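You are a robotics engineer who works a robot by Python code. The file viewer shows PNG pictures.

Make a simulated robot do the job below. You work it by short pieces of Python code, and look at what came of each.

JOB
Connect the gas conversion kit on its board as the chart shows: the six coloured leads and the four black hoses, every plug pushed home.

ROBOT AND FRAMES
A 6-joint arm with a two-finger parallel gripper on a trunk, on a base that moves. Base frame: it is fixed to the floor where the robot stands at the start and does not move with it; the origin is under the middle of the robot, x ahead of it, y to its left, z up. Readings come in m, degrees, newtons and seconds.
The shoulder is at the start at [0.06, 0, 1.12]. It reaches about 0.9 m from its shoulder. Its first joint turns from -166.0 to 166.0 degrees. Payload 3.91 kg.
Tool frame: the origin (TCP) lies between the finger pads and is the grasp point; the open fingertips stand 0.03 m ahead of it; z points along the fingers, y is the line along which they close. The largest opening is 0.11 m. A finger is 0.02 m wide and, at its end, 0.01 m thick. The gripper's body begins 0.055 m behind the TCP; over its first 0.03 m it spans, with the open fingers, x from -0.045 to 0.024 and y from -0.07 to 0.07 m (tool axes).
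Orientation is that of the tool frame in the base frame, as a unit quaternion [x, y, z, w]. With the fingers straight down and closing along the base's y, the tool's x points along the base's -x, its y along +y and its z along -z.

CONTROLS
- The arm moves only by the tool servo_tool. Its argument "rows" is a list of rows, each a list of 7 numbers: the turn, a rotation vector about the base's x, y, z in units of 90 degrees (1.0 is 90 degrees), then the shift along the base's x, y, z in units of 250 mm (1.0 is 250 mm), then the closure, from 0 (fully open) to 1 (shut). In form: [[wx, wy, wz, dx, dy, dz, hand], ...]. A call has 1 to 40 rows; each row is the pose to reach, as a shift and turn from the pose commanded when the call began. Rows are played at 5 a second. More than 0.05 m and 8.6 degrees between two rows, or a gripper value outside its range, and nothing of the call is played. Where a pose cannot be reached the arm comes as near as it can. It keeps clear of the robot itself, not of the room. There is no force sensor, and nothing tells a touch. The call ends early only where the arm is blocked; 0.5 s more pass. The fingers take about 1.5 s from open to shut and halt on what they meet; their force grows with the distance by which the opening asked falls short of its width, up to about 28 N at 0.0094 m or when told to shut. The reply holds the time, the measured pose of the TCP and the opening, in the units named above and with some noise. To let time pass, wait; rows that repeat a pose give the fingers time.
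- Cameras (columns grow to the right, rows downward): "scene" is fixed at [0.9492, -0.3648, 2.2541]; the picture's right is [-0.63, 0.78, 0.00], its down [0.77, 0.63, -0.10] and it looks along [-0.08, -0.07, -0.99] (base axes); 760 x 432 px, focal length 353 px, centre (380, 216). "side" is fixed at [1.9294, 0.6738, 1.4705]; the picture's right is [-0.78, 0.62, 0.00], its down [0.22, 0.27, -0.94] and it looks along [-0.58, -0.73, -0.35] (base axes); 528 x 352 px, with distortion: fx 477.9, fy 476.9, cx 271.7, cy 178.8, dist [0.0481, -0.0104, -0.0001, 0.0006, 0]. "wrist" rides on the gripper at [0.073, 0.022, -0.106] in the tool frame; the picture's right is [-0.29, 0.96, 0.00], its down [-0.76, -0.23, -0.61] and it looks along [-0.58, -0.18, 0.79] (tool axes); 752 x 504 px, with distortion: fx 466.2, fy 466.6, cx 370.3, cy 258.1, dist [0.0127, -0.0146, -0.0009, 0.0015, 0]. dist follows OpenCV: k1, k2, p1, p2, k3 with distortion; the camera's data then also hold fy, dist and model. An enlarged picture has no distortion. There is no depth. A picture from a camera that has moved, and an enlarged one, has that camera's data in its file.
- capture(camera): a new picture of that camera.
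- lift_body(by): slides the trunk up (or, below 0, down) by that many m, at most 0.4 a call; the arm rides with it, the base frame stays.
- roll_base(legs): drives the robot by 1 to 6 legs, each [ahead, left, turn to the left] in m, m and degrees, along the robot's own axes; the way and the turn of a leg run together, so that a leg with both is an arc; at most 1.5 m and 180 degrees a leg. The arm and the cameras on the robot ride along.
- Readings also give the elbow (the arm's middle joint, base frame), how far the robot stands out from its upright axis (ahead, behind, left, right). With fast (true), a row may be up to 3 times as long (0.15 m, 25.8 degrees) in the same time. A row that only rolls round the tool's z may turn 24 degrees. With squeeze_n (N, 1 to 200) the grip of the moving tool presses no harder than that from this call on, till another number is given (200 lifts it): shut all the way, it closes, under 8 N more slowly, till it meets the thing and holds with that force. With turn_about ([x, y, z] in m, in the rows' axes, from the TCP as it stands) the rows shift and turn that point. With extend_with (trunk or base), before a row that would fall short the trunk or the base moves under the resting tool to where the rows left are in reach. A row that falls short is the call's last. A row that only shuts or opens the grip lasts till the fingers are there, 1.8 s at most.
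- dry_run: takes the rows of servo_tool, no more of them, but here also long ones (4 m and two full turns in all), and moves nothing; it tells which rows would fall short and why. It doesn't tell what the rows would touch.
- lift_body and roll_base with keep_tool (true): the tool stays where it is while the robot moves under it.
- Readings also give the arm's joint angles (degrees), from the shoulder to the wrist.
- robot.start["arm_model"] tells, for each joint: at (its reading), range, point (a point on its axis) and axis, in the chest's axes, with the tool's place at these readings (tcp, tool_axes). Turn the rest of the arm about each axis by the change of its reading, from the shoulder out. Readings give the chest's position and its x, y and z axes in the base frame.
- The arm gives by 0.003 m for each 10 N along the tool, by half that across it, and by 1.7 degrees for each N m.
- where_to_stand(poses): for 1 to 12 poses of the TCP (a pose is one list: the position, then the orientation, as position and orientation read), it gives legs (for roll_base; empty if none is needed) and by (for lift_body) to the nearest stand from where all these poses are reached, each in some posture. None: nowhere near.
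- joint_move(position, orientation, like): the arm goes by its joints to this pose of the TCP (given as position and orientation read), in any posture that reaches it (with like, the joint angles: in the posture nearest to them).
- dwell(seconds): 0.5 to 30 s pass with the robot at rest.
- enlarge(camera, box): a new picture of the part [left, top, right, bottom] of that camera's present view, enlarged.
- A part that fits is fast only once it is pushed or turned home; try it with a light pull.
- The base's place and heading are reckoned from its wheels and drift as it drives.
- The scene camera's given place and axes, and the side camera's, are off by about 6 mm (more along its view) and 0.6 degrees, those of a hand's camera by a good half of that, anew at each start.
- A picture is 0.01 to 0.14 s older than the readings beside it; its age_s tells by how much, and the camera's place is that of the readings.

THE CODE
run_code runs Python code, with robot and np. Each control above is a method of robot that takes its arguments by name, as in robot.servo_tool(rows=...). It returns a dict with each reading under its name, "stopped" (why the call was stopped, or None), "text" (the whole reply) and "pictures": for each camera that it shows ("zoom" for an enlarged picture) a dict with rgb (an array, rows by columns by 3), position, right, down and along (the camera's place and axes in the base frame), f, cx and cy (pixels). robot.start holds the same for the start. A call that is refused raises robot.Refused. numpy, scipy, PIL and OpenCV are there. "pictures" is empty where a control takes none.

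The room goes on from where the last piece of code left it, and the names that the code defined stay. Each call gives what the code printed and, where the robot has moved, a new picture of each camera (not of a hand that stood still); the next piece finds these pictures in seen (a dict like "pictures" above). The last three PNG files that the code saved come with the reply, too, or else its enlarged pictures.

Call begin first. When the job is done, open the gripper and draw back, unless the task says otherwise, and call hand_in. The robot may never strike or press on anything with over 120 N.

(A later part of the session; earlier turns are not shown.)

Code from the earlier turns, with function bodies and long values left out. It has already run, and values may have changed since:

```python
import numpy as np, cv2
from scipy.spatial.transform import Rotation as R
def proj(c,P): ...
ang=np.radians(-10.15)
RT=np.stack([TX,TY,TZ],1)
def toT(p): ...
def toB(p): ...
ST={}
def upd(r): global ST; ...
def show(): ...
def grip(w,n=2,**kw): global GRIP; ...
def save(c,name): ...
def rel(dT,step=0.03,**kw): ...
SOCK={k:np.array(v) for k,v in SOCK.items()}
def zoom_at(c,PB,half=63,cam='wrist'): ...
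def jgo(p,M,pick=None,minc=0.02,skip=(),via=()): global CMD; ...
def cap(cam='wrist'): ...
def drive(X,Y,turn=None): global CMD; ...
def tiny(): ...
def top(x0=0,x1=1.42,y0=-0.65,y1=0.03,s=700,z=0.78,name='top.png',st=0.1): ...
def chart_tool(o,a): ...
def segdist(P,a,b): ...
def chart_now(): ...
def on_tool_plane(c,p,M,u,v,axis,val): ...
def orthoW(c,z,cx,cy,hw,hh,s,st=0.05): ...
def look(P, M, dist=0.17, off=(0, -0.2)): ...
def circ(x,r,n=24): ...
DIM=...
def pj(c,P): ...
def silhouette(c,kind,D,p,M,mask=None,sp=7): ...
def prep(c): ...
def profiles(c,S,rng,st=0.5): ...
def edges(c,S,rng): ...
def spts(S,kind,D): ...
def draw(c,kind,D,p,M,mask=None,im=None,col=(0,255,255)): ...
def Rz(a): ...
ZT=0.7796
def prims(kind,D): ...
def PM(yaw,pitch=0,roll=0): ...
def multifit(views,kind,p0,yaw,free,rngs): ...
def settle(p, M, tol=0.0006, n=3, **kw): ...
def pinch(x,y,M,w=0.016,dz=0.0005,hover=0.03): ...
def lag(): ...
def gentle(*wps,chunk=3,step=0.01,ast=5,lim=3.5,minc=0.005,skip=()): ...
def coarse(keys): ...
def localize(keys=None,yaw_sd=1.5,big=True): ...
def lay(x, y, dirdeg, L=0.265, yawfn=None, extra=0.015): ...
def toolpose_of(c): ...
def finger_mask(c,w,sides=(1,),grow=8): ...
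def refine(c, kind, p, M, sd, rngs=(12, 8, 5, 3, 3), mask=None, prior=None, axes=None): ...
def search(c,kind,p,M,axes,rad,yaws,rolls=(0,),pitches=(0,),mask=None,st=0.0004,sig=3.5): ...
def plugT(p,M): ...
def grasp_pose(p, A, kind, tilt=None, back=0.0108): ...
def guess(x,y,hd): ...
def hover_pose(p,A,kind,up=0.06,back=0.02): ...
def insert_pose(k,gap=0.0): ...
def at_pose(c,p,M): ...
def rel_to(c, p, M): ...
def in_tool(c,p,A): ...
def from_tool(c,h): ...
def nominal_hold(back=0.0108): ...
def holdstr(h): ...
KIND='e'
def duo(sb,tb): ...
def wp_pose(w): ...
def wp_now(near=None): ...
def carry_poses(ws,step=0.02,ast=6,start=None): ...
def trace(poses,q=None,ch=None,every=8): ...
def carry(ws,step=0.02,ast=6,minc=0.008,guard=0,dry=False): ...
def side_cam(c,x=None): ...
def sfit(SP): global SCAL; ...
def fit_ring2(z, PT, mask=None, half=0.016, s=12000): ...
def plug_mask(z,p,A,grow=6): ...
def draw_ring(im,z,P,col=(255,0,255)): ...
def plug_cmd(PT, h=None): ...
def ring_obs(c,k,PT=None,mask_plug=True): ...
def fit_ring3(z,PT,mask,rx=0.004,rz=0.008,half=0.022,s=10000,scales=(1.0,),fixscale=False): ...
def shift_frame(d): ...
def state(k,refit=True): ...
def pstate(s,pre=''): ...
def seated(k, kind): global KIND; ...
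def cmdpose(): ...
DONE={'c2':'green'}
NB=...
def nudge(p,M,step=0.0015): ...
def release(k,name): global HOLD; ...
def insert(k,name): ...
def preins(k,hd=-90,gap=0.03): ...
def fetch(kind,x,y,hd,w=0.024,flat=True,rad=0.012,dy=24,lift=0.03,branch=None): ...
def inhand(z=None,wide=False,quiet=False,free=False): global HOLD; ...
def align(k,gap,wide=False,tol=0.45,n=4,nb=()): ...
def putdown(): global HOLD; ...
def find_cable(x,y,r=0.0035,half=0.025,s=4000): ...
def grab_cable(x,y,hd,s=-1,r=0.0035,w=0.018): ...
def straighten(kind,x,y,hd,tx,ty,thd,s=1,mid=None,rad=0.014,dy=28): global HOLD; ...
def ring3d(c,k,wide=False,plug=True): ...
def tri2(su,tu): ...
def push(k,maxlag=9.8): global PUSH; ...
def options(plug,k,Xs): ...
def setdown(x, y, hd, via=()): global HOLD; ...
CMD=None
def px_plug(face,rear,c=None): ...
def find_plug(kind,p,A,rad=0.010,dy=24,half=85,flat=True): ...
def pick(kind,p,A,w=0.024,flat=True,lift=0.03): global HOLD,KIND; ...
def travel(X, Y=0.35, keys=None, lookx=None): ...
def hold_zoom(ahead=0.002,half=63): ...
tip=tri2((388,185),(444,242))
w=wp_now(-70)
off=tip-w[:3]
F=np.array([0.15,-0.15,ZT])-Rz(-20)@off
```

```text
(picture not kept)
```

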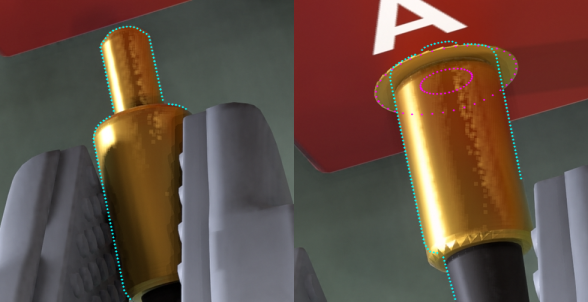

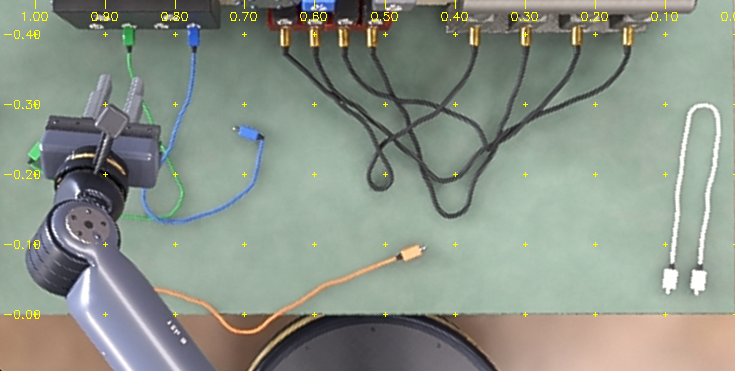

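```python
tiny()
def seated(k,kind):
    global KIND
    c=cap();p=toB(SOCK[k]);A=RT@PM(-90);z=zoom_at(c,p-A[:,0]*0.009,half=78);fm=finger_mask(z,ST['width'],(1,-1),5);K0=KIND;KIND=kind
    D=DIM[kind].copy();DIM[kind][4]=0.0014
    try:
        s_,p,A=search(z,kind,p,A,RT,0.005,[0],rolls=(0,),mask=fm,st=0.0003,sig=2.5)
        p,A,inl,n=refine(z,kind,p,A,[5,5,0.3,5 if kind=='e' else 0.01,1,2],mask=fm,axes=RT);m=fm|plug_mask(z,p,A)
    finally: DIM[kind]=D;KIND=K0
    f=fit_ring3(z,toT(p),m,0.003,0.008,fixscale=True)
    if f is None: return np.nan,z['rgb']
    P=toT(p);Q=f['o']+(f['P']-f['o'])*(P[2]-f['o'][2])/(f['P'][2]-f['o'][2]);gap=(P[1]-Q[1])*1000
    print(k,'seated gap %.2f plug %.2f ring %.2f'%(gap,inl,f['inl']))
    return gap,z['rgb']
travel(0.73)
fetch('e',0.703,-0.26,-15,rad=0.016);show()
carry([(0.68,-0.26,0.9,-30,45),(0.6,-0.29,0.92,-65,45),(0.555,-0.335,0.89,-88,45),preins('eC',-90,0.032)],step=0.012,guard=5);show()
insert('eC','blue')
rel([0,0.06,0.15],minc=0.002)
save(top(0.3,1.15,-0.45,0.08,700,name=None),'b.png')
```

```text
robot at T [0.7276 0.3523 0.    ] -88.7624216780055
coarse ['eC', 'eB', 'eA', 'c3', 'cP'] [ 2.6321 -4.2495  0.    ] 60.0
reloc mm [0.3578 1.0872] deg 0.40 rms 0.06 n 4
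robot [0.7313 0.3566 1.1196]
plug (0.7040 -0.2564 z-1.0) hd -20.6 pitch 0.0 roll -0.0 score 5.4 inl 0.98 | free pitch -0.6 roll -0.7 inl 0.98
hold fwd +0.6 left -0.5 up +0.6 | yaw +0.5 pitch +0.0 roll +0.0 inl 0.71 n 97 w 0.0128 | moved 0.01 | free fit: up -0.2 pitch +1.9 inl 0.70
T [ 0.674  -0.2457  0.8371] z [ 0.6619 -0.2484 -0.7073] x [ 0.6612 -0.2511  0.707 ] w 0.0128 q [22.3, 71.9, 0.0, 68.6, 57.0, 57.5, 49.0] trunk [-0.56, 0.03]
T [ 0.5544 -0.3307  0.9009] z [ 0.0002 -0.7045 -0.7097] x [ 0.0018 -0.7097  0.7045] w 0.0128 q [21.0, 62.5, 0.0, 75.1, 91.9, 14.2, 73.3] trunk [-0.56, 0.03]
  0 tip-hole x -3.0 z -1.1 y 21.2 axis +0.6 -0.5 ring dz +0.3 inl 1.00 yaw -0.16 spacing 1.0010
  1 tip-hole x +0.1 z -0.6 y 11.2 axis +0.5 -0.5 ring dz +1.2 inl 1.00
hold fwd +0.6 left -0.4 up +0.6 | yaw +0.8 pitch +0.0 roll +0.0 inl 0.69 n 98 w 0.0128 | moved 0.12 | free fit: up +0.7 pitch +2.9 inl 0.74
  0 tip-hole x +0.2 z -0.5 y 11.2 axis +1.0 -0.5 ring dz +1.1 inl 1.00 yaw -0.14 spacing 1.0003
  3 tip-hole x +0.1 z -0.1 y 2.3 axis -0.0 +0.2 ring dz +0.9 inl 0.85
  push 11.4 6.5>8.12 4.0>6.79 2.5>5.80 1.0>5.44 -0.5>4.73 -2.0>4.32 -3.5>1.41 -5.0>0.03 -6.0>0.16 slip [-0.2 -0. ]
  light pull: gap 0.02
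off by 0.0031959691625677487 0.558033463865397
eC seated gap 0.02 plug 0.98 ring 0.32
off by 0.003344831829586092 0.558033463865397
at 1117 s; pictures: scene, wrist, side, t.png, a.png, b.png
```

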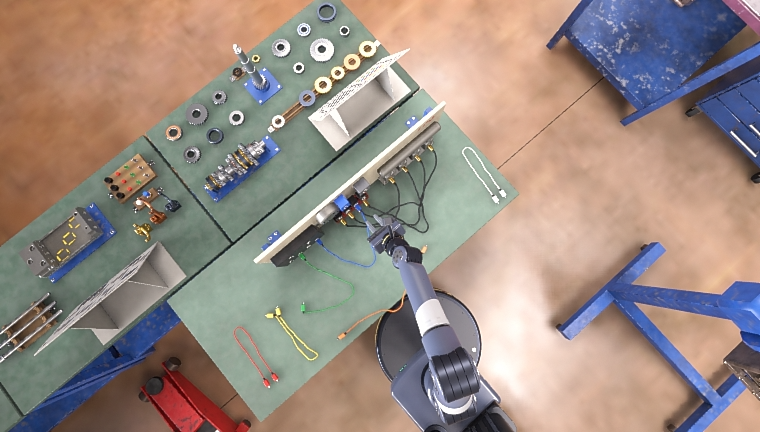

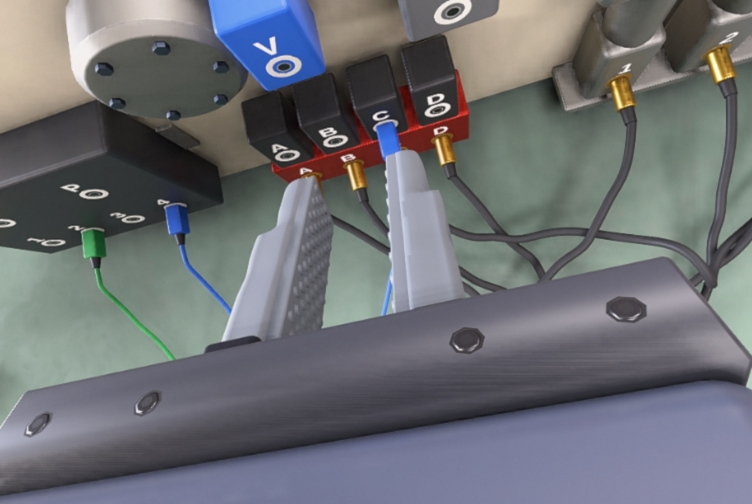

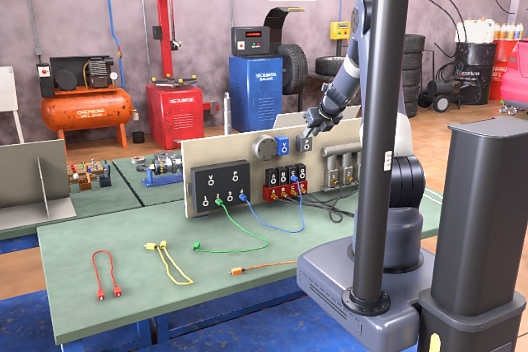

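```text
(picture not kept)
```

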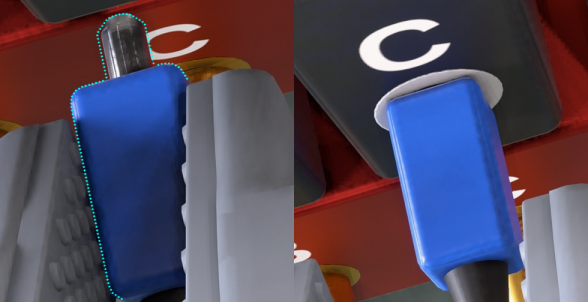

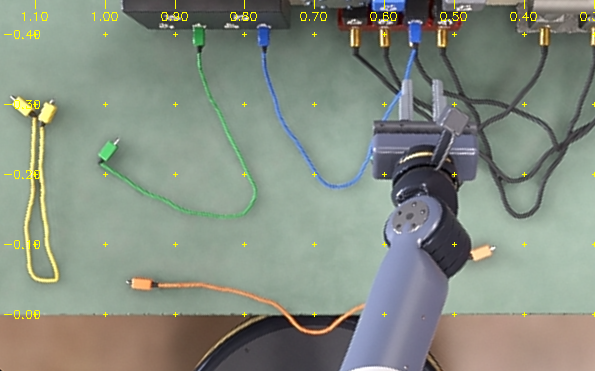

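```python
tiny()
def drive(X,Y,turn=None,keep=False):
    global CMD
    x,y,h=ST['robot x, y, heading'];g=toB([X,Y,0]);a=toT([x,y,0])
    d=R.from_euler('z',-h,degrees=True).apply([g[0]-x,g[1]-y,0])
    legs=[[float(d[0]),float(d[1]),0.]] if np.hypot(d[0],d[1])>0.003 else []
    if turn: legs.append([0.,0.,float(turn)])
    r=upd(robot.roll_base(legs=legs,keep_tool=True) if keep else robot.roll_base(legs=legs));CMD=None
    x,y,h=ST['robot x, y, heading'];b=toT([x,y,0]);shift_frame((b-a)*0.019)
    print('robot at T',toT([x,y,0])[:2],round(h-np.degrees(ang),1));return r
carry([(0.7,-0.15,1.05,0,5),(0.8,-0.15,1.03,90,0),(0.9,-0.17,1.0,200,20)],step=0.03,ast=8)
fetch('e',0.984,-0.24,235,rad=0.016);show()
carry([(0.96,-0.25,0.9,240,45),(0.85,-0.25,1.0,245,45),(0.78,-0.25,1.0,250,45)],step=0.014,guard=5)
drive(0.36,0.35,keep=True);show()
carry([(0.65,-0.27,0.99,255,45),(0.55,-0.3,0.94,262,45),(0.515,-0.335,0.895,270,45),preins('eD',270,0.034)],step=0.012,guard=5);show()
insert('eD','green')
rel([0,0.06,0.15],minc=0.002)
save(top(0.3,1.15,-0.45,0.08,700,name=None),'b.png')
```

```text
plug (0.9764 -0.2400 z-2.0) hd -128.1 pitch 0.0 roll -0.0 score 4.4 inl 0.91 | free pitch 0.3 roll -0.5 inl 0.93
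hold fwd -0.4 left -0.4 up +0.6 | yaw +0.6 pitch +0.0 roll +0.0 inl 0.73 n 95 w 0.0130 | moved 0.04 | free fit: up -0.0 pitch +0.8 inl 0.77
T [ 0.9951 -0.2137  0.8368] z [-0.4411 -0.5553 -0.7051] x [-0.4385 -0.5521  0.7091] w 0.013 q [-41.4, 72.5, 0.0, 67.1, -62.2, 52.4, -53.7] trunk [-0.56, 0.03]
robot at T [0.3649 0.3494] -89.1
T [ 0.7966 -0.2185  1.0235] z [-0.2417 -0.6603 -0.711 ] x [-0.2447 -0.6676  0.7031] w 0.013 q [-51.0, 61.2, 0.0, 50.7, -49.2, 62.2, -86.2] trunk [-0.56, 0.03]
T [ 0.5132 -0.3302  0.9001] z [ 0.0004 -0.7065 -0.7077] x [-0.0023 -0.7077  0.7065] w 0.013 q [-15.7, 61.1, 0.0, 79.1, -108.5, 12.3, -59.0] trunk [-0.56, 0.03]
  0 tip-hole x -3.8 z -2.8 y 24.1 axis +0.3 -0.3 ring dz -0.2 inl 1.00 yaw 0.09 spacing 0.9977
  1 tip-hole x +1.2 z -0.2 y 11.8 axis +0.4 -0.2 ring dz +0.3 inl 1.00
hold fwd -0.2 left -0.5 up +0.6 | yaw +0.6 pitch +0.0 roll +0.0 inl 0.71 n 96 w 0.0130 | moved 0.22 | free fit: up +0.7 pitch +3.1 inl 0.77
  0 tip-hole x +1.2 z -0.1 y 11.6 axis +0.4 -0.2 ring dz +0.3 inl 1.00 yaw 0.05 spacing 0.9968
  3 tip-hole x +0.3 z -0.4 y 2.8 axis +0.5 -0.2 ring dz +0.2 inl 0.88
  push 11.9 6.5>8.10 4.0>7.22 2.5>6.03 1.0>5.53 -0.5>4.48 -2.0>4.24 -3.5>1.64 -5.0>0.12 -6.0>0.19 slip [-0.2 -0. ]
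  light pull: gap 0.21
eD seated gap -0.27 plug 0.91 ring 0.28
at 1174 s; pictures: scene, wrist, side, t.png, a.png, b.png
```

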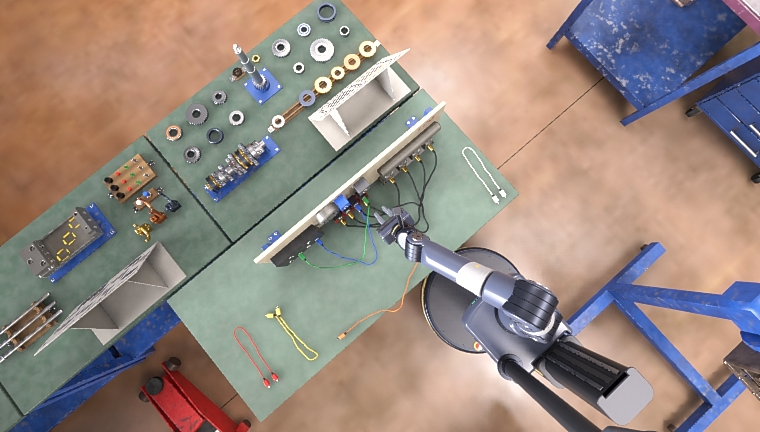

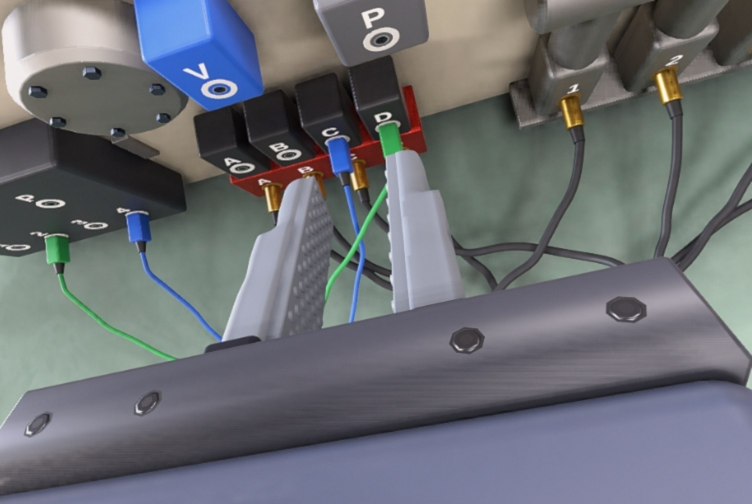

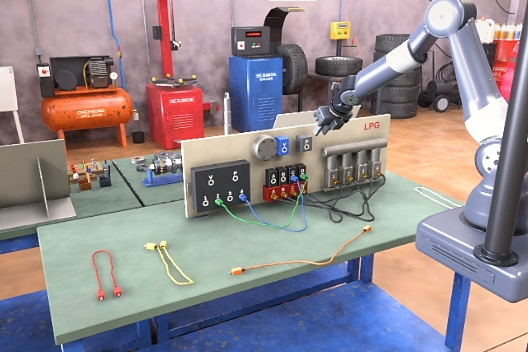

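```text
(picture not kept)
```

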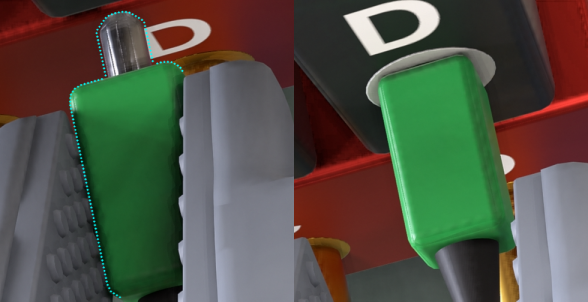

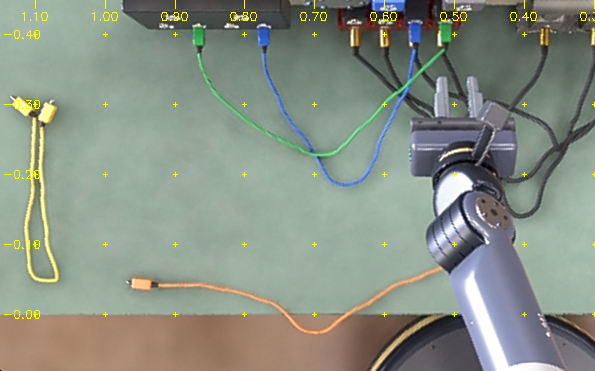

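```python
tiny()
travel(1.08)
p,A=guess(1.122,-0.303,-40);grip(0.06)
jgo(*hover_pose(p,A,'e'),pick=lambda q:q[4]>0,minc=0.012)
pg,Ag,inl,im=find_plug('e',p,A,0.014,24)
def lanes(c,p,A,w=0.024):
    im=c['rgb'].copy()
    for sy in(-1,1):
        P=np.array([p+A[:,0]*a+A[:,1]*sy*b for a,b in((-0.0105,w/2),(-0.0105,w/2+0.01),(-0.03,w/2+0.01),(-0.03,w/2))])
        cv2.polylines(im,[np.round(proj(c,P)).astype(np.int32)],True,(255,0,0),1)
    return im
z=zoom_at(cap(),pg-Ag[:,0]*0.015,half=130);save(lanes(z,pg,Ag),'a.png')
```

```text
robot at T [0.7229 0.3608] -90.1
robot at T [1.0837 0.3604] -90.1
coarse ['c3', 'c1', 'cP', 'cV'] [ 3.1594 -1.8608  0.    ] 60.0
reloc mm [-0.7501  1.5576] deg 0.20 rms 0.05 n 4
robot [1.0858 0.3543 1.1204]
plug (1.1156 -0.3006 z-1.5) hd -40.8 pitch 0.0 roll -0.0 score 5.5 inl 0.96 | free pitch -0.3 roll -0.6 inl 0.97
at 1195 s; pictures: scene, wrist, side, t.png, a.png
```

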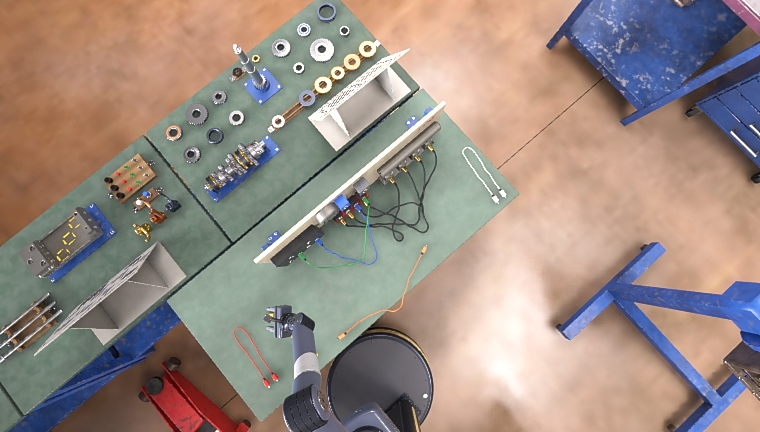

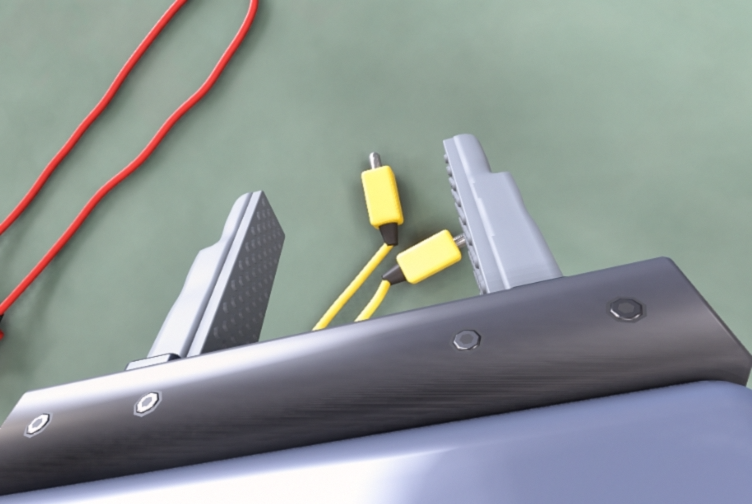

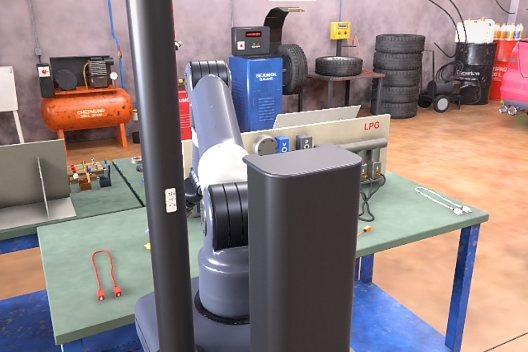

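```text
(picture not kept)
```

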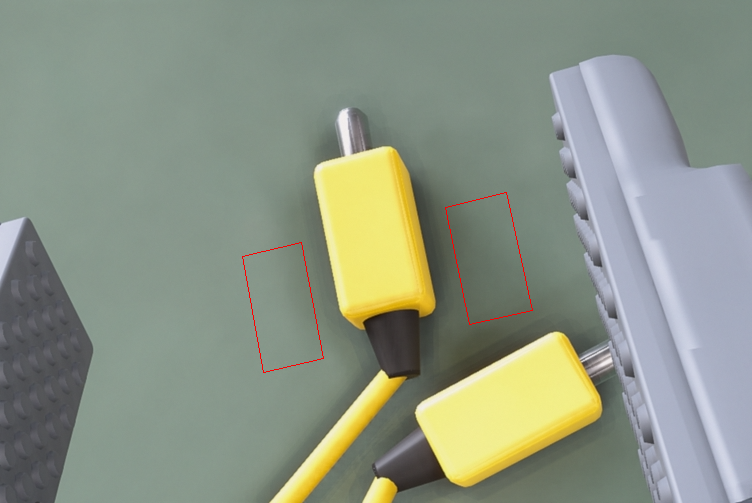

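```python
tiny()
pick('e',pg,Ag);show()
carry([(1.1,-0.26,0.93,-50,45),(1.0,-0.26,0.95,-70,45),(0.91,-0.31,0.88,-85,45),preins('c1',-90,0.032)],step=0.012,guard=5);show()
insert('c1','yellow')
rel([0,0.06,0.15],minc=0.002)
save(top(0.6,1.42,-0.45,0.08,700,name=None),'b.png')
```

```text
hold fwd +0.6 left -0.5 up +0.6 | yaw +0.9 pitch +0.0 roll +0.0 inl 0.70 n 98 w 0.0129 | moved 0.03 | free fit: up +0.2 pitch +3.3 inl 0.71
T [ 1.0929 -0.2787  0.8382] z [ 0.5348 -0.4688 -0.703 ] x [ 0.5333 -0.458   0.7112] w 0.0129 q [11.5, 68.8, 0.0, 77.8, 81.1, 38.9, 49.6] trunk [-0.56, 0.03]
T [ 0.8888 -0.3312  0.8686] z [-0.0015 -0.7063 -0.7079] x [-0.0018 -0.7079  0.7063] w 0.0129 q [21.5, 67.3, 0.0, 72.2, 98.4, 15.5, 65.4] trunk [-0.56, 0.03]
  0 tip-hole x -2.6 z +1.0 y 23.3 axis +0.8 -0.2 ring dz +0.3 inl 1.00
  1 tip-hole x -0.2 z -0.7 y 11.0 axis -0.2 +0.1 ring dz -1.3 inl 1.00
hold fwd +0.6 left -0.4 up +0.6 | yaw +1.1 pitch +0.0 roll +0.0 inl 0.61 n 98 w 0.0129 | moved 0.08 | free fit: up -1.7 pitch +2.1 inl 0.67
  0 tip-hole x -0.0 z -0.7 y 11.0 axis +0.0 +0.1 ring dz -1.3 inl 1.00
  5 tip-hole x -0.4 z -0.6 y 3.1 axis +0.2 +0.2 ring dz -1.0 inl 0.88
  push 12.4 6.5>7.75 4.0>6.25 2.5>5.54 1.0>5.11 -0.5>4.66 -2.0>4.13 -3.5>1.92 -5.0>-0.00 -6.0>-0.02 slip [-0. -0.]
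  light pull: gap -0.02
c1 seated gap -0.05 plug 1.00 ring 0.31
at 1226 s; pictures: scene, wrist, side, t.png, a.png, b.png
```

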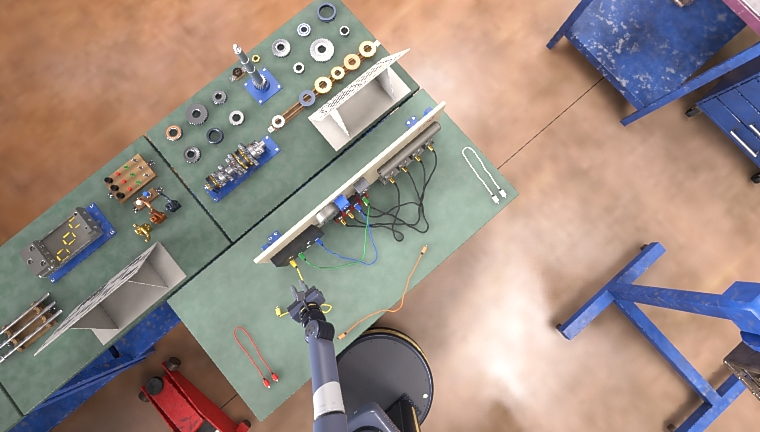

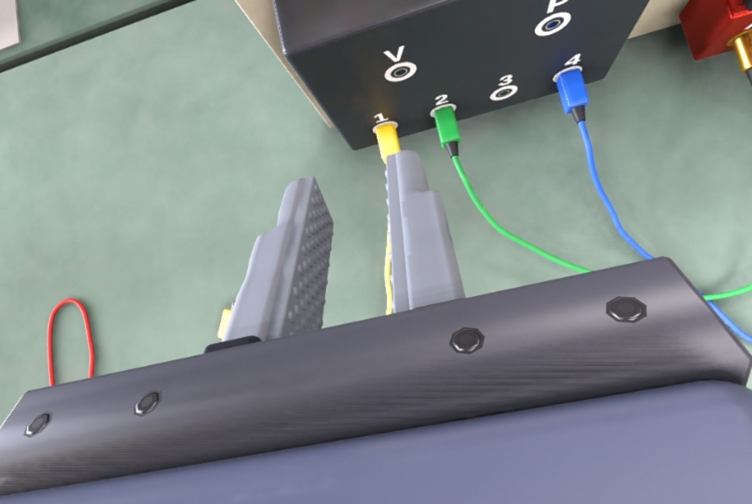

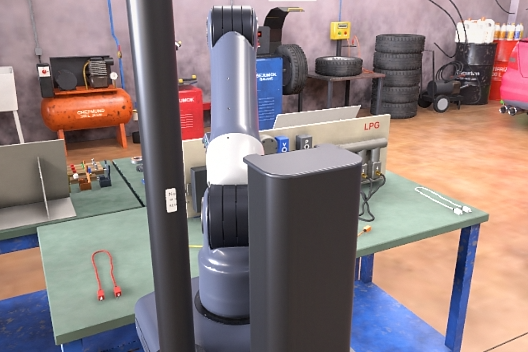

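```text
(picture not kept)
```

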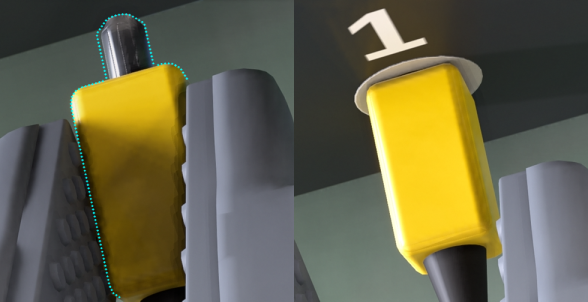

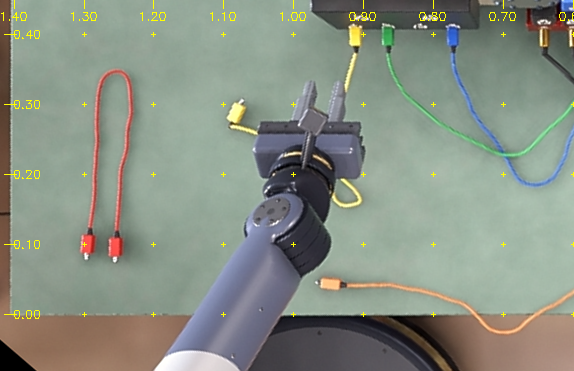

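```python
tiny()
import inspect
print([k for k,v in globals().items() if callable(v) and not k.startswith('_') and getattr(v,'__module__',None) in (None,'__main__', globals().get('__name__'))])
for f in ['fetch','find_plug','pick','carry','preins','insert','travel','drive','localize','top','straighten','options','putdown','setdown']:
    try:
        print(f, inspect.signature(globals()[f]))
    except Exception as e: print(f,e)
print(DONE.keys())
show()
im=top(0,1.4,-0.45,0.05,1000)
save(im,'b.png')
```

```text
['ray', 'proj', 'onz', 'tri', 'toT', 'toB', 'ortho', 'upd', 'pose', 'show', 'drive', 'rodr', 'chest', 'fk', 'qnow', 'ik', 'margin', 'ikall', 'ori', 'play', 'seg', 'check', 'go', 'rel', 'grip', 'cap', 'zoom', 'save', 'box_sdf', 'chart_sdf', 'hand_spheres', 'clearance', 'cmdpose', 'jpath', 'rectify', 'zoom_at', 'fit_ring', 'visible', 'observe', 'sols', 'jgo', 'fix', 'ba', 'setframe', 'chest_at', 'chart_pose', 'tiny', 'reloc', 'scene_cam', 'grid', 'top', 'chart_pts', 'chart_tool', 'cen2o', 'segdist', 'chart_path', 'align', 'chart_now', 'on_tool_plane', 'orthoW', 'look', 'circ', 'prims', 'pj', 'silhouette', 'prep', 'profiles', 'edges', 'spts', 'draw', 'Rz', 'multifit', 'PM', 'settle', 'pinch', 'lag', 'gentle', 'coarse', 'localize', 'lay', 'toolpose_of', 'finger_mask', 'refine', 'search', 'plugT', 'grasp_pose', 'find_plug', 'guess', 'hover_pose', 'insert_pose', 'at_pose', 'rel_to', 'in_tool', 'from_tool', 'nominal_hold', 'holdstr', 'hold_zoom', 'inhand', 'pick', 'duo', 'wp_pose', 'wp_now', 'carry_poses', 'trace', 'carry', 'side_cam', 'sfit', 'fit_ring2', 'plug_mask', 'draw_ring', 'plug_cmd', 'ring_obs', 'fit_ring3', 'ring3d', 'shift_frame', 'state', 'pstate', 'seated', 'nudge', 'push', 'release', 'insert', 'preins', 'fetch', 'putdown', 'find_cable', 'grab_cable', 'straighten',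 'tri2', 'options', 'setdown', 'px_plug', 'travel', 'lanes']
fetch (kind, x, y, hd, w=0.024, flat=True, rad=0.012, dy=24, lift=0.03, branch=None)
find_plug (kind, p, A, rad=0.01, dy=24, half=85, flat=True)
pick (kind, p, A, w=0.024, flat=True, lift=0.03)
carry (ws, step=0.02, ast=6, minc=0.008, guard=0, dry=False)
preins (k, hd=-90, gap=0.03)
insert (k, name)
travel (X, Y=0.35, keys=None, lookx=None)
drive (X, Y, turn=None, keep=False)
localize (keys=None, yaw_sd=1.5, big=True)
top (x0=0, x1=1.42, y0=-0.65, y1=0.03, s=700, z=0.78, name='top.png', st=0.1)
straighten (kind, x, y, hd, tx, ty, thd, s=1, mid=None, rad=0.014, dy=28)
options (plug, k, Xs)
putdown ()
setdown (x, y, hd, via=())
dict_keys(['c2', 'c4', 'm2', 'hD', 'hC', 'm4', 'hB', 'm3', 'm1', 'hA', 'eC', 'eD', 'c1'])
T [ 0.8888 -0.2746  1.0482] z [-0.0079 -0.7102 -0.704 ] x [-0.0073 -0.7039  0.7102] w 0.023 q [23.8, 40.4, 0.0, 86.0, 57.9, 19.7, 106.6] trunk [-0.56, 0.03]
at 1226 s; pictures: t.png, top.png, b.png
```

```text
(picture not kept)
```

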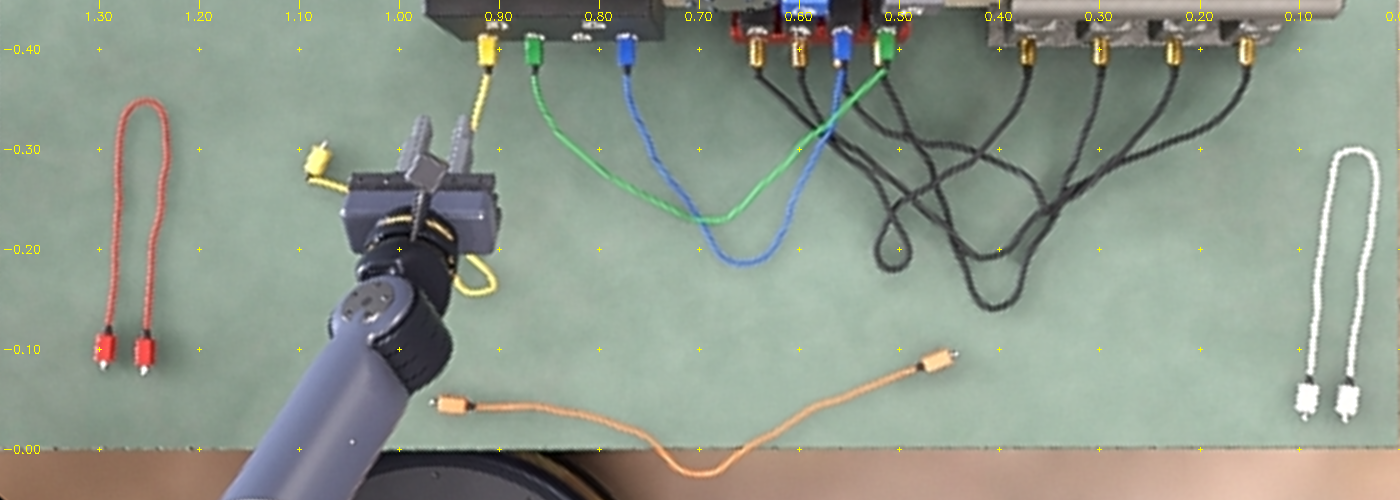

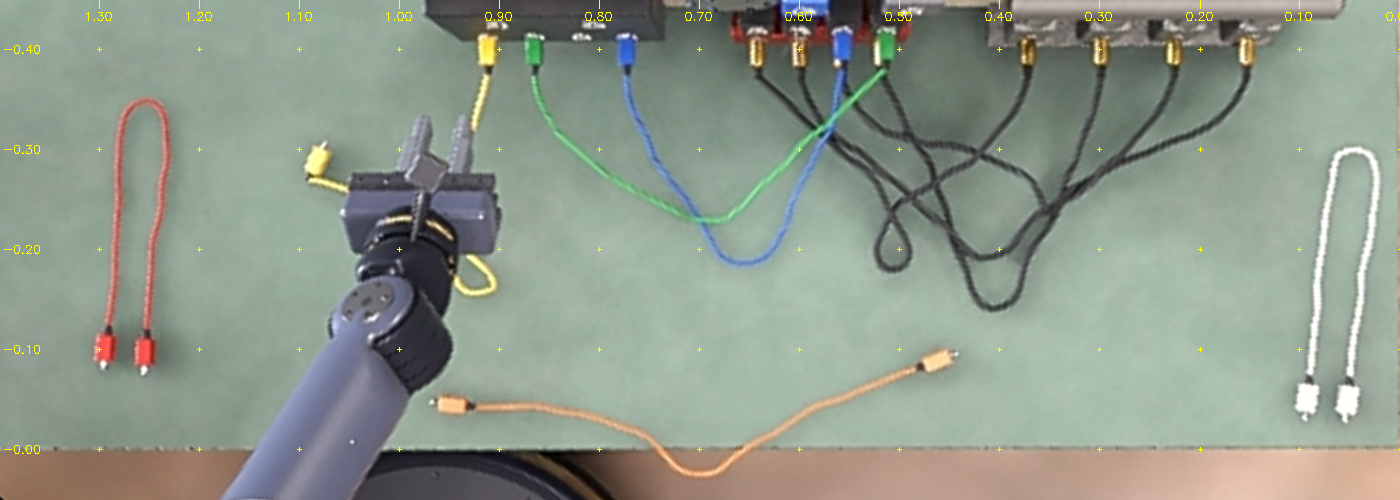

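```python
tiny()
```

```text
at 1226 s; pictures: t.png
```

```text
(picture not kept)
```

```python
tiny()
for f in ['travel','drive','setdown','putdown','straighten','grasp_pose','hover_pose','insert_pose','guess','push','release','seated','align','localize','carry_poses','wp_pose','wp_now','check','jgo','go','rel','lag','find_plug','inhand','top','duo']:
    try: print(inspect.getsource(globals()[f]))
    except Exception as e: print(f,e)
options((1.072,-0.30,-108),'eA',[0.8,0.86,0.92,1.0,1.086])
print(NB)
```

```text
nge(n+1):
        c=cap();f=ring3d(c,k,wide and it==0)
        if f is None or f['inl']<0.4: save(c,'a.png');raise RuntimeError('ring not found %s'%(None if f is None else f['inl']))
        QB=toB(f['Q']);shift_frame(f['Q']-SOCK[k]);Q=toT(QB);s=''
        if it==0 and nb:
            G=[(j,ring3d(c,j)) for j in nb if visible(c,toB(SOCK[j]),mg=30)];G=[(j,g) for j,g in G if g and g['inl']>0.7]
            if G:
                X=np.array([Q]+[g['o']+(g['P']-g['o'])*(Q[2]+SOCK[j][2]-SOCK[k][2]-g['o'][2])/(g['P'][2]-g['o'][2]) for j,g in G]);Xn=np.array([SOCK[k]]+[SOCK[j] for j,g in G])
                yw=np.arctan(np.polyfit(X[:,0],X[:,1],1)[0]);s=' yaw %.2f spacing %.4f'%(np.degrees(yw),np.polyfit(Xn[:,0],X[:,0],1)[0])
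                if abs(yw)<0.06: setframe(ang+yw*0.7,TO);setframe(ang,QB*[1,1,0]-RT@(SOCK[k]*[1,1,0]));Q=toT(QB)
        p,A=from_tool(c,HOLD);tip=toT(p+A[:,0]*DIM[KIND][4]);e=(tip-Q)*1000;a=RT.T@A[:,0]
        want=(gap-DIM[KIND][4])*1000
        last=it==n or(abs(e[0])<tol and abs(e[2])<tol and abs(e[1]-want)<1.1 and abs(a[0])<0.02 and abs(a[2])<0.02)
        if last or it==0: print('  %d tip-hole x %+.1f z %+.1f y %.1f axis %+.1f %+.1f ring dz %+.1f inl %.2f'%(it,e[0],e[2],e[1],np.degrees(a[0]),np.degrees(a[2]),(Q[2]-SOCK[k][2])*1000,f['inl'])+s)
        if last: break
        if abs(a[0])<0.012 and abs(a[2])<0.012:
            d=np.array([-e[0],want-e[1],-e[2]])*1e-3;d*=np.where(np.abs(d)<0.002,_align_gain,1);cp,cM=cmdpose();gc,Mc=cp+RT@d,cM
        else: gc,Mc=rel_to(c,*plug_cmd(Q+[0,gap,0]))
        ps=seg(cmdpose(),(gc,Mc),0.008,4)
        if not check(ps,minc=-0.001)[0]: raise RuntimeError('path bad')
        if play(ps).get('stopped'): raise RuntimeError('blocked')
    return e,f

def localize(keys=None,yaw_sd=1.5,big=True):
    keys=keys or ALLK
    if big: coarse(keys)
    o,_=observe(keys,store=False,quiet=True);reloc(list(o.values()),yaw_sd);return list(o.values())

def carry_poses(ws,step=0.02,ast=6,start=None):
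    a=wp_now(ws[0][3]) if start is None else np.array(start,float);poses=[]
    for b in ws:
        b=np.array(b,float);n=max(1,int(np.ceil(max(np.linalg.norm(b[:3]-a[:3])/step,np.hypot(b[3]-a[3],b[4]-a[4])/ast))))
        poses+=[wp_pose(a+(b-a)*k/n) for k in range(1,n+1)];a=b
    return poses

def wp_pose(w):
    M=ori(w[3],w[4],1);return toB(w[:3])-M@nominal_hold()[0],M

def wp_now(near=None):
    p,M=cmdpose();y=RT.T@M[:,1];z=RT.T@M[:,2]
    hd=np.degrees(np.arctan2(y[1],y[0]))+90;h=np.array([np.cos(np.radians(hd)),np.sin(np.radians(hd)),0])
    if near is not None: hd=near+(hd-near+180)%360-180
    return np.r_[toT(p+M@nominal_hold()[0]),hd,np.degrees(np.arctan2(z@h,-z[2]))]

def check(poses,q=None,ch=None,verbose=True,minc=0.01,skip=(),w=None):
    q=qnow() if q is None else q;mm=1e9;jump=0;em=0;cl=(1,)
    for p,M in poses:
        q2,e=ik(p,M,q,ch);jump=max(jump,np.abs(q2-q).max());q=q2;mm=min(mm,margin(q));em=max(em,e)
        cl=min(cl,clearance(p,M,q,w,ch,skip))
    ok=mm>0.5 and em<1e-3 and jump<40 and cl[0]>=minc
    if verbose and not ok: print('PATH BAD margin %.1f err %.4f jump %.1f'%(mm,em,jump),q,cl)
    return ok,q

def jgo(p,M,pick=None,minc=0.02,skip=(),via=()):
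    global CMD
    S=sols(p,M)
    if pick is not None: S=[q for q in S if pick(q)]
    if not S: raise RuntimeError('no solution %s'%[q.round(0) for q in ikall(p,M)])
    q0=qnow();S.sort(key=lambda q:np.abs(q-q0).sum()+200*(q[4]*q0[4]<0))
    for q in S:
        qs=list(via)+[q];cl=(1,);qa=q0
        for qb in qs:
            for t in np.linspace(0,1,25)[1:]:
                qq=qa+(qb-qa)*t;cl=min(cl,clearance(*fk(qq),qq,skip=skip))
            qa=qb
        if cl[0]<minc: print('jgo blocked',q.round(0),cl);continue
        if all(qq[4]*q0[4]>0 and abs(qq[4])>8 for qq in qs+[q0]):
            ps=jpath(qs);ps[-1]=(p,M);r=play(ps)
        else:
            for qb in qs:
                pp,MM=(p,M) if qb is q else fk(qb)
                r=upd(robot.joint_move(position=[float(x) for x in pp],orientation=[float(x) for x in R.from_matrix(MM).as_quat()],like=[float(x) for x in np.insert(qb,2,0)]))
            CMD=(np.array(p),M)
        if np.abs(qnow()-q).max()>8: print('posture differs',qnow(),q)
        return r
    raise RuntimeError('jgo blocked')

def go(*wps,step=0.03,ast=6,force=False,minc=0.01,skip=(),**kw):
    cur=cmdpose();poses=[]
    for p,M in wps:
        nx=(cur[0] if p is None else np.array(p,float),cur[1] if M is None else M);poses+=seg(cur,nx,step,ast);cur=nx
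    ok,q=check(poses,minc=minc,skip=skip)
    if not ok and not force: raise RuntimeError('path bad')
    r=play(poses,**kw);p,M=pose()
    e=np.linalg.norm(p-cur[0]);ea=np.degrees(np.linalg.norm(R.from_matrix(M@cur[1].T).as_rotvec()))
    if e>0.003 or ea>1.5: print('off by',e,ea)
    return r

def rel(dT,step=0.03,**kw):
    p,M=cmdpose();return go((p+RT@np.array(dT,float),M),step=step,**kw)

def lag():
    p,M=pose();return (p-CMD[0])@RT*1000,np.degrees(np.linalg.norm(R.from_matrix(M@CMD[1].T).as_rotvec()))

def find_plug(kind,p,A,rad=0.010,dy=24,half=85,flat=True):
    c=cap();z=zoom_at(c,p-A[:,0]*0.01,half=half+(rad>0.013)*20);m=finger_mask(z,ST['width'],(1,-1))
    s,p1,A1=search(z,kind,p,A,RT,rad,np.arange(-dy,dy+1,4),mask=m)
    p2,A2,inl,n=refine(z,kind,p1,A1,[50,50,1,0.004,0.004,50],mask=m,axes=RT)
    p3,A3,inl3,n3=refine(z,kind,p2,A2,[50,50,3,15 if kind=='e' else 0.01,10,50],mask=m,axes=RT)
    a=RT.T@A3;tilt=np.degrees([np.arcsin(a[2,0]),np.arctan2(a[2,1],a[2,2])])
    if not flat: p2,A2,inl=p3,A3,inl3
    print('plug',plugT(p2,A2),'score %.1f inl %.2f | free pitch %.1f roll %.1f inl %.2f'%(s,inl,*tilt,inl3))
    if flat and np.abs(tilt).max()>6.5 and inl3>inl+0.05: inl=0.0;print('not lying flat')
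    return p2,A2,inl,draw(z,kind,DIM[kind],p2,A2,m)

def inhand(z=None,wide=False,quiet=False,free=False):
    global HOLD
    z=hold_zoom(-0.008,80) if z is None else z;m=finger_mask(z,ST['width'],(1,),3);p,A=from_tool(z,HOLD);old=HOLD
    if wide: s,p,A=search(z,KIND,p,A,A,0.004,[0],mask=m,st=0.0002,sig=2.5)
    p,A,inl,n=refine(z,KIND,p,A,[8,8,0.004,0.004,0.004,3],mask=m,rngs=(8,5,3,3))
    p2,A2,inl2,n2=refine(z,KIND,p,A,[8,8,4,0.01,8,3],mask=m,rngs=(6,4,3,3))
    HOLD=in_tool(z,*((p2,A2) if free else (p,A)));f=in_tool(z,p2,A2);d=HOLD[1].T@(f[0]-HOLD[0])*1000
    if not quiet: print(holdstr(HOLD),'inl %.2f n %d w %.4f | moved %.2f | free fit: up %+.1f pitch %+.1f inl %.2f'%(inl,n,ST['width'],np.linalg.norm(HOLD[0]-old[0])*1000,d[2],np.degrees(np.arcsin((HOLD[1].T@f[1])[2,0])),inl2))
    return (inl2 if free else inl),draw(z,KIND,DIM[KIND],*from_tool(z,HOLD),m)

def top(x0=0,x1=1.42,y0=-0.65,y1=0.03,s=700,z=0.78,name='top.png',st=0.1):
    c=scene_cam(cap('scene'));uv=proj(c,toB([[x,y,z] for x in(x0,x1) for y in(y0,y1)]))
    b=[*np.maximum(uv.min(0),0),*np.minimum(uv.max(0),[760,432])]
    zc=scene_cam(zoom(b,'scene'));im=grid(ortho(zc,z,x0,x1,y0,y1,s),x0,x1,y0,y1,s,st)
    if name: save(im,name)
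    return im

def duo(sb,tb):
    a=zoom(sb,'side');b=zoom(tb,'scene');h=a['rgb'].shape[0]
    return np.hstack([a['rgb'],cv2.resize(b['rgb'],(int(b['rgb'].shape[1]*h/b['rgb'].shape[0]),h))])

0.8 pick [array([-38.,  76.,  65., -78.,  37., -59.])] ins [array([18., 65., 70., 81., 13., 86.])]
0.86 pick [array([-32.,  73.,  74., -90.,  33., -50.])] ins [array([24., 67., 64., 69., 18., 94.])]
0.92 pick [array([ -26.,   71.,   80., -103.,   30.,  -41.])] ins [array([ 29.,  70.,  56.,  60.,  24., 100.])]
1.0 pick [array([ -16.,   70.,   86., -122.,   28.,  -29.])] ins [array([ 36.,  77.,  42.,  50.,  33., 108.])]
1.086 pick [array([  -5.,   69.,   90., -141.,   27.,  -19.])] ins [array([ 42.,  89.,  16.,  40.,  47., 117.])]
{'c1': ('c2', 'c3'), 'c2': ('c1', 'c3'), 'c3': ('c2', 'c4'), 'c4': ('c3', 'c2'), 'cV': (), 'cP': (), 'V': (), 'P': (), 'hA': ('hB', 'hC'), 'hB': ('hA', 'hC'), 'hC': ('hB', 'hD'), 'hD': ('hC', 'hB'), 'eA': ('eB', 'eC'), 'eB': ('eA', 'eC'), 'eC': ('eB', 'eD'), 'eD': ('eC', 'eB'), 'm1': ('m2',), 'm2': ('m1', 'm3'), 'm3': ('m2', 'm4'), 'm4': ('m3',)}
at 1226 s; pictures: t.png
```

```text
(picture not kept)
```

```python
tiny()
```

```text
at 1226 s; pictures: t.png
```

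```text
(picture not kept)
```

```python
tiny()
travel(0.9)
inl=fetch('e',1.072,-0.30,-108,rad=0.016)
print(inl);show()
im=top(0.4,1.4,-0.45,0.05,1000,name=None)
save(im,'b.png')
```

```text
robot at T [0.8942 0.344 ] -90.6
coarse ['c3', 'cP', 'cV'] [-1.4586 -2.9653  0.    ] 60.0
reloc mm [-0.2486  2.1289] deg 0.06 rms 0.07 n 3
robot [0.9011 0.3455 1.1205]
plug (1.0681 -0.2946 z-0.0) hd -115.0 pitch 0.0 roll -0.0 score 5.2 inl 0.86 | free pitch 0.3 roll -0.3 inl 0.86
hold fwd +0.7 left -0.5 up +0.6 | yaw +0.5 pitch +0.0 roll +0.0 inl 0.69 n 99 w 0.0130 | moved 0.08 | free fit: up +0.3 pitch +4.2 inl 0.78
0.6868686868686869
T [ 1.0788 -0.2652  0.8349] z [-0.2976 -0.6429 -0.7058] x [-0.2976 -0.64    0.7084] w 0.013 q [-30.4, 68.7, 0.0, 78.7, -86.5, 35.4, -49.3] trunk [-0.56, 0.03]
at 1249 s; pictures: scene, wrist, side, t.png, a.png, b.png
```

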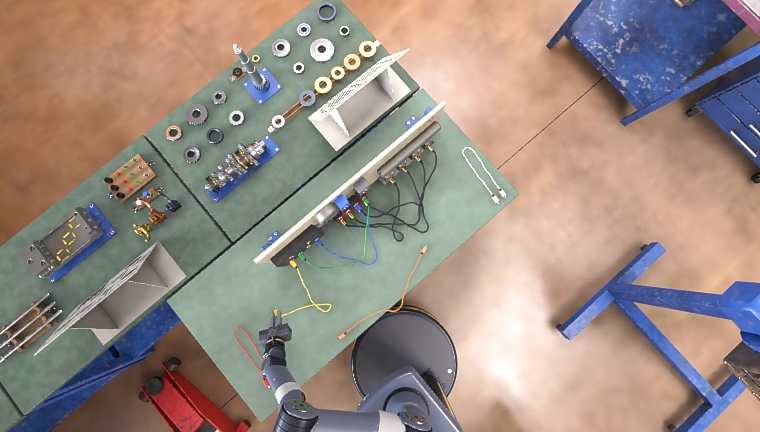

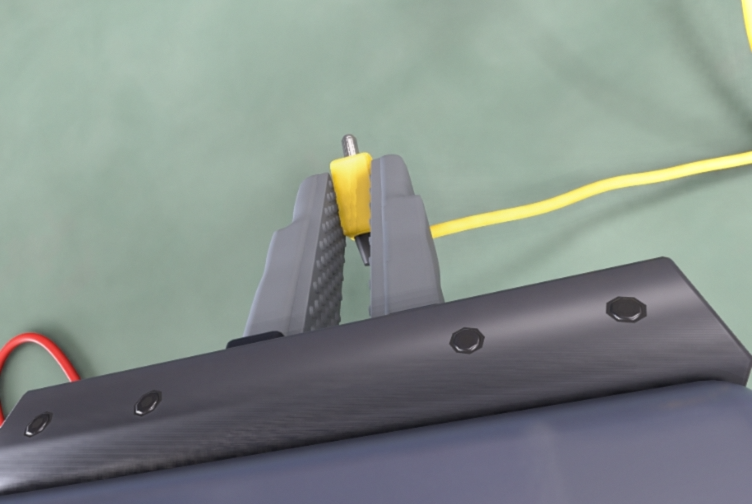

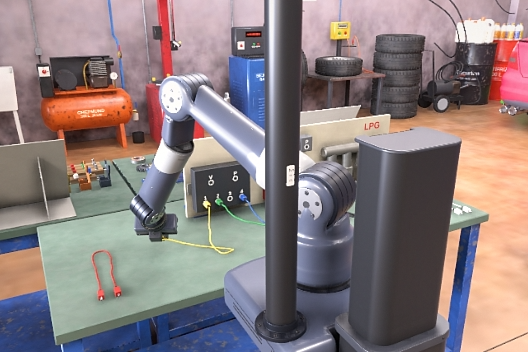

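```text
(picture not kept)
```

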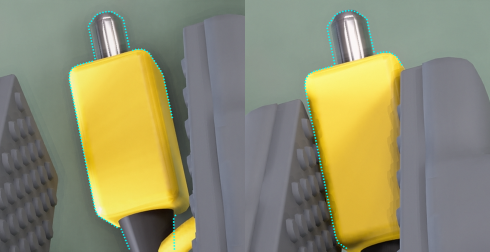

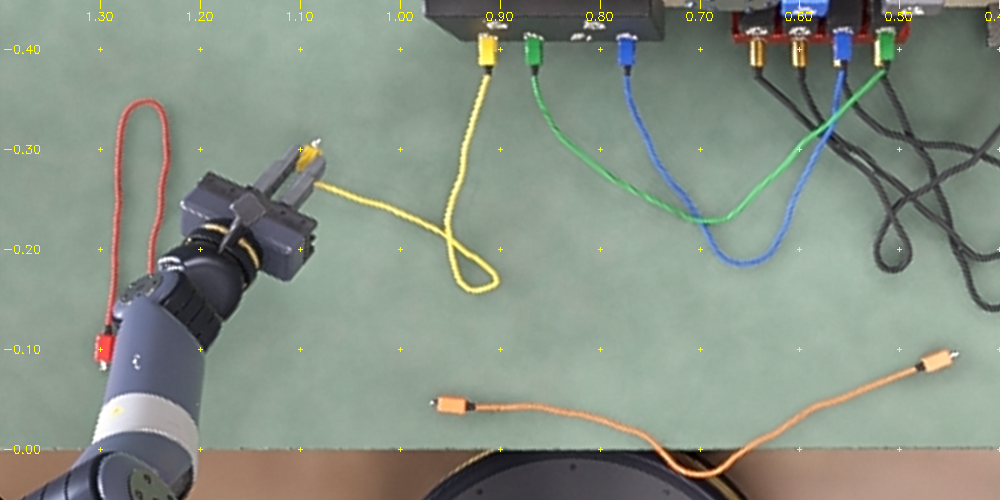

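```python
tiny()
carry([(1.04,-0.25,0.90,-105,45),(0.95,-0.22,1.02,-95,45),(0.80,-0.22,1.03,-90,45),(0.68,-0.28,0.97,-90,45),preins('eA',-90,0.045)],step=0.012,guard=5)
inl,im1=inhand(hold_zoom(-0.008,80),wide=True)
save(im1,'a.png')
im=top(0.4,1.4,-0.45,0.05,1000,name=None)
save(im,'b.png');show()
```

```text
PATH BAD margin -117.0 err 0.0000 jump 31.4 [  29.6899   64.4143   70.4826 -280.9757   21.4049   79.3714] (0.0399, 'table', 'finger')
0 [-30.  67.  81. -89.  34. -48.] 0.0 (0.0399, 'table', 'finger')
8 [ -27.   51.   99. -102.   29.  -44.] 0.0 (0.1167, 'table', 'finger')
16 [ -18.   36.  109. -109.   19.  -50.] 0.0 (0.1789, 'control', 'finger')
24 [  -5.   26.  113. -121.    6.  -53.] 0.0 (0.1938, 'control', 'finger')
32 [  13.   26.  111. -262.    9.   73.] 0.0 (0.1967, 'control', 'finger')
40 [  23.   35.  102. -272.   17.   74.] 0.0 (0.1567, 'top', 'finger')
48 [  29.   47.   89. -278.   21.   76.] 0.0 (0.1139, 'top', 'finger')
56 [  30.   61.   75. -279.   21.   78.] 0.0 (0.063, 'rail', 'finger')
58 [  30.   64.   70. -281.   21.   79.] 0.0 (0.0503, 'rail', 'finger')
Traceback (most recent call last):
  File "code113", line 2, in <module>
    carry([(1.04,-0.25,0.90,-105,45),(0.95,-0.22,1.02,-95,45),(0.80,-0.22,1.03,-90,45),(0.68,-0.28,0.97,-90,45),preins('eA',-90,0.045)],step=0.012,guard=5)
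    ~~~~~^^^^^^^^^^^^^^^^^^^^^^^^^^^^^^^^^^^^^^^^^^^^^^^^^^^^^^^^^^^^^^^^^^^^^^^^^^^^^^^^^^^^^^^^^^^^^^^^^^^^^^^^^^^^^^^^^^^^^^^^^^^^^^^^^^^^^^^^^^^^^^^^^^
  File "code64", line 24, in carry
    if not ok: raise RuntimeError('path bad')
               ^^^^^^^^^^^^^^^^^^^^^^^^^^^^^^
RuntimeError: path bad
at 1249 s; pictures: t.png
```

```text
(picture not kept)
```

```python
tiny()
W=[(1.04,-0.25,0.90,-105,38),(0.95,-0.24,1.02,-95,20),(0.80,-0.24,1.03,-90,20),(0.68,-0.29,0.97,-90,30),preins('eA',-90,0.045)]
carry(W,step=0.012,dry=True)
```

```text
PATH BAD margin -108.6 err 0.0000 jump 10.2 [  29.6899   64.4143   70.4827   79.0239   21.4049 -280.6283] (0.0402, 'table', 'finger')
0 [-30.  66.  81. -87.  34. -50.] 0.0 (0.0402, 'table', 'finger')
8 [-25.  49.  96. -81.  23. -67.] 0.0 (0.1188, 'table', 'finger')
16 [ -14.   36.   94.  -23.   26. -139.] 0.0 (0.1645, 'control', 'finger')
24 [  -3.   31.   89.   -3.   39. -172.] 0.0 (0.1728, 'control', 'finger')
32 [  10.   32.   88.    5.   41. -193.] 0.0 (0.176, 'control', 'finger')
40 [  20.   39.   84.   15.   35. -211.] 0.0 (0.1354, 'top', 'finger')
48 [  27.   50.   78.   34.   27. -234.] 0.0 (0.0963, 'top', 'finger')
56 [  30.   64.   70.   79.   21. -281.] 0.0 (0.0503, 'rail', 'finger')
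Traceback (most recent call last):
  File "code114", line 3, in <module>
    carry(W,step=0.012,dry=True)
    ~~~~~^^^^^^^^^^^^^^^^^^^^^^^
  File "code64", line 24, in carry
    if not ok: raise RuntimeError('path bad')
               ^^^^^^^^^^^^^^^^^^^^^^^^^^^^^^
RuntimeError: path bad
at 1249 s; pictures: t.png
```

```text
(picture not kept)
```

```python
tiny()
options(None,'eA',[0.40,0.44,0.47,0.5])
carry([(1.07,-0.26,0.90,-105,45),(1.075,-0.24,1.01,-90,45)],step=0.012,guard=5)
show()
drive(0.68,0.35)
im=top(0.4,1.4,-0.45,0.05,1000,name=None)
save(im,'b.png');show()
```

```text
0.4 pick None ins [array([-25.,  67.,  63., -68.,  18., -95.])]
0.44 pick None ins [array([-21.,  66.,  68., -76.,  15., -90.])]
0.47 pick None ins [array([-18.,  65.,  70., -82.,  13., -85.])]
0.5 pick None ins [array([-15.,  64.,  72., -90.,  10., -80.])]
T [ 1.073  -0.21    1.0338] z [-0.0011 -0.7052 -0.709 ] x [-0.0031 -0.709   0.7052] w 0.013 q [-26.8, 33.5, 0.0, 102.1, -82.3, 18.4, -78.7] trunk [-0.56, 0.03]
robot at T [0.6883 0.3551] -90.3
T [ 0.8617 -0.2019  1.033 ] z [-0.0001 -0.7053 -0.7089] x [-0.0005 -0.7089  0.7053] w 0.013 q [-26.9, 33.5, 0.0, 102.1, -82.3, 18.4, -78.7] trunk [-0.56, 0.03]
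at 1256 s; pictures: scene, wrist, side, t.png, b.png
```

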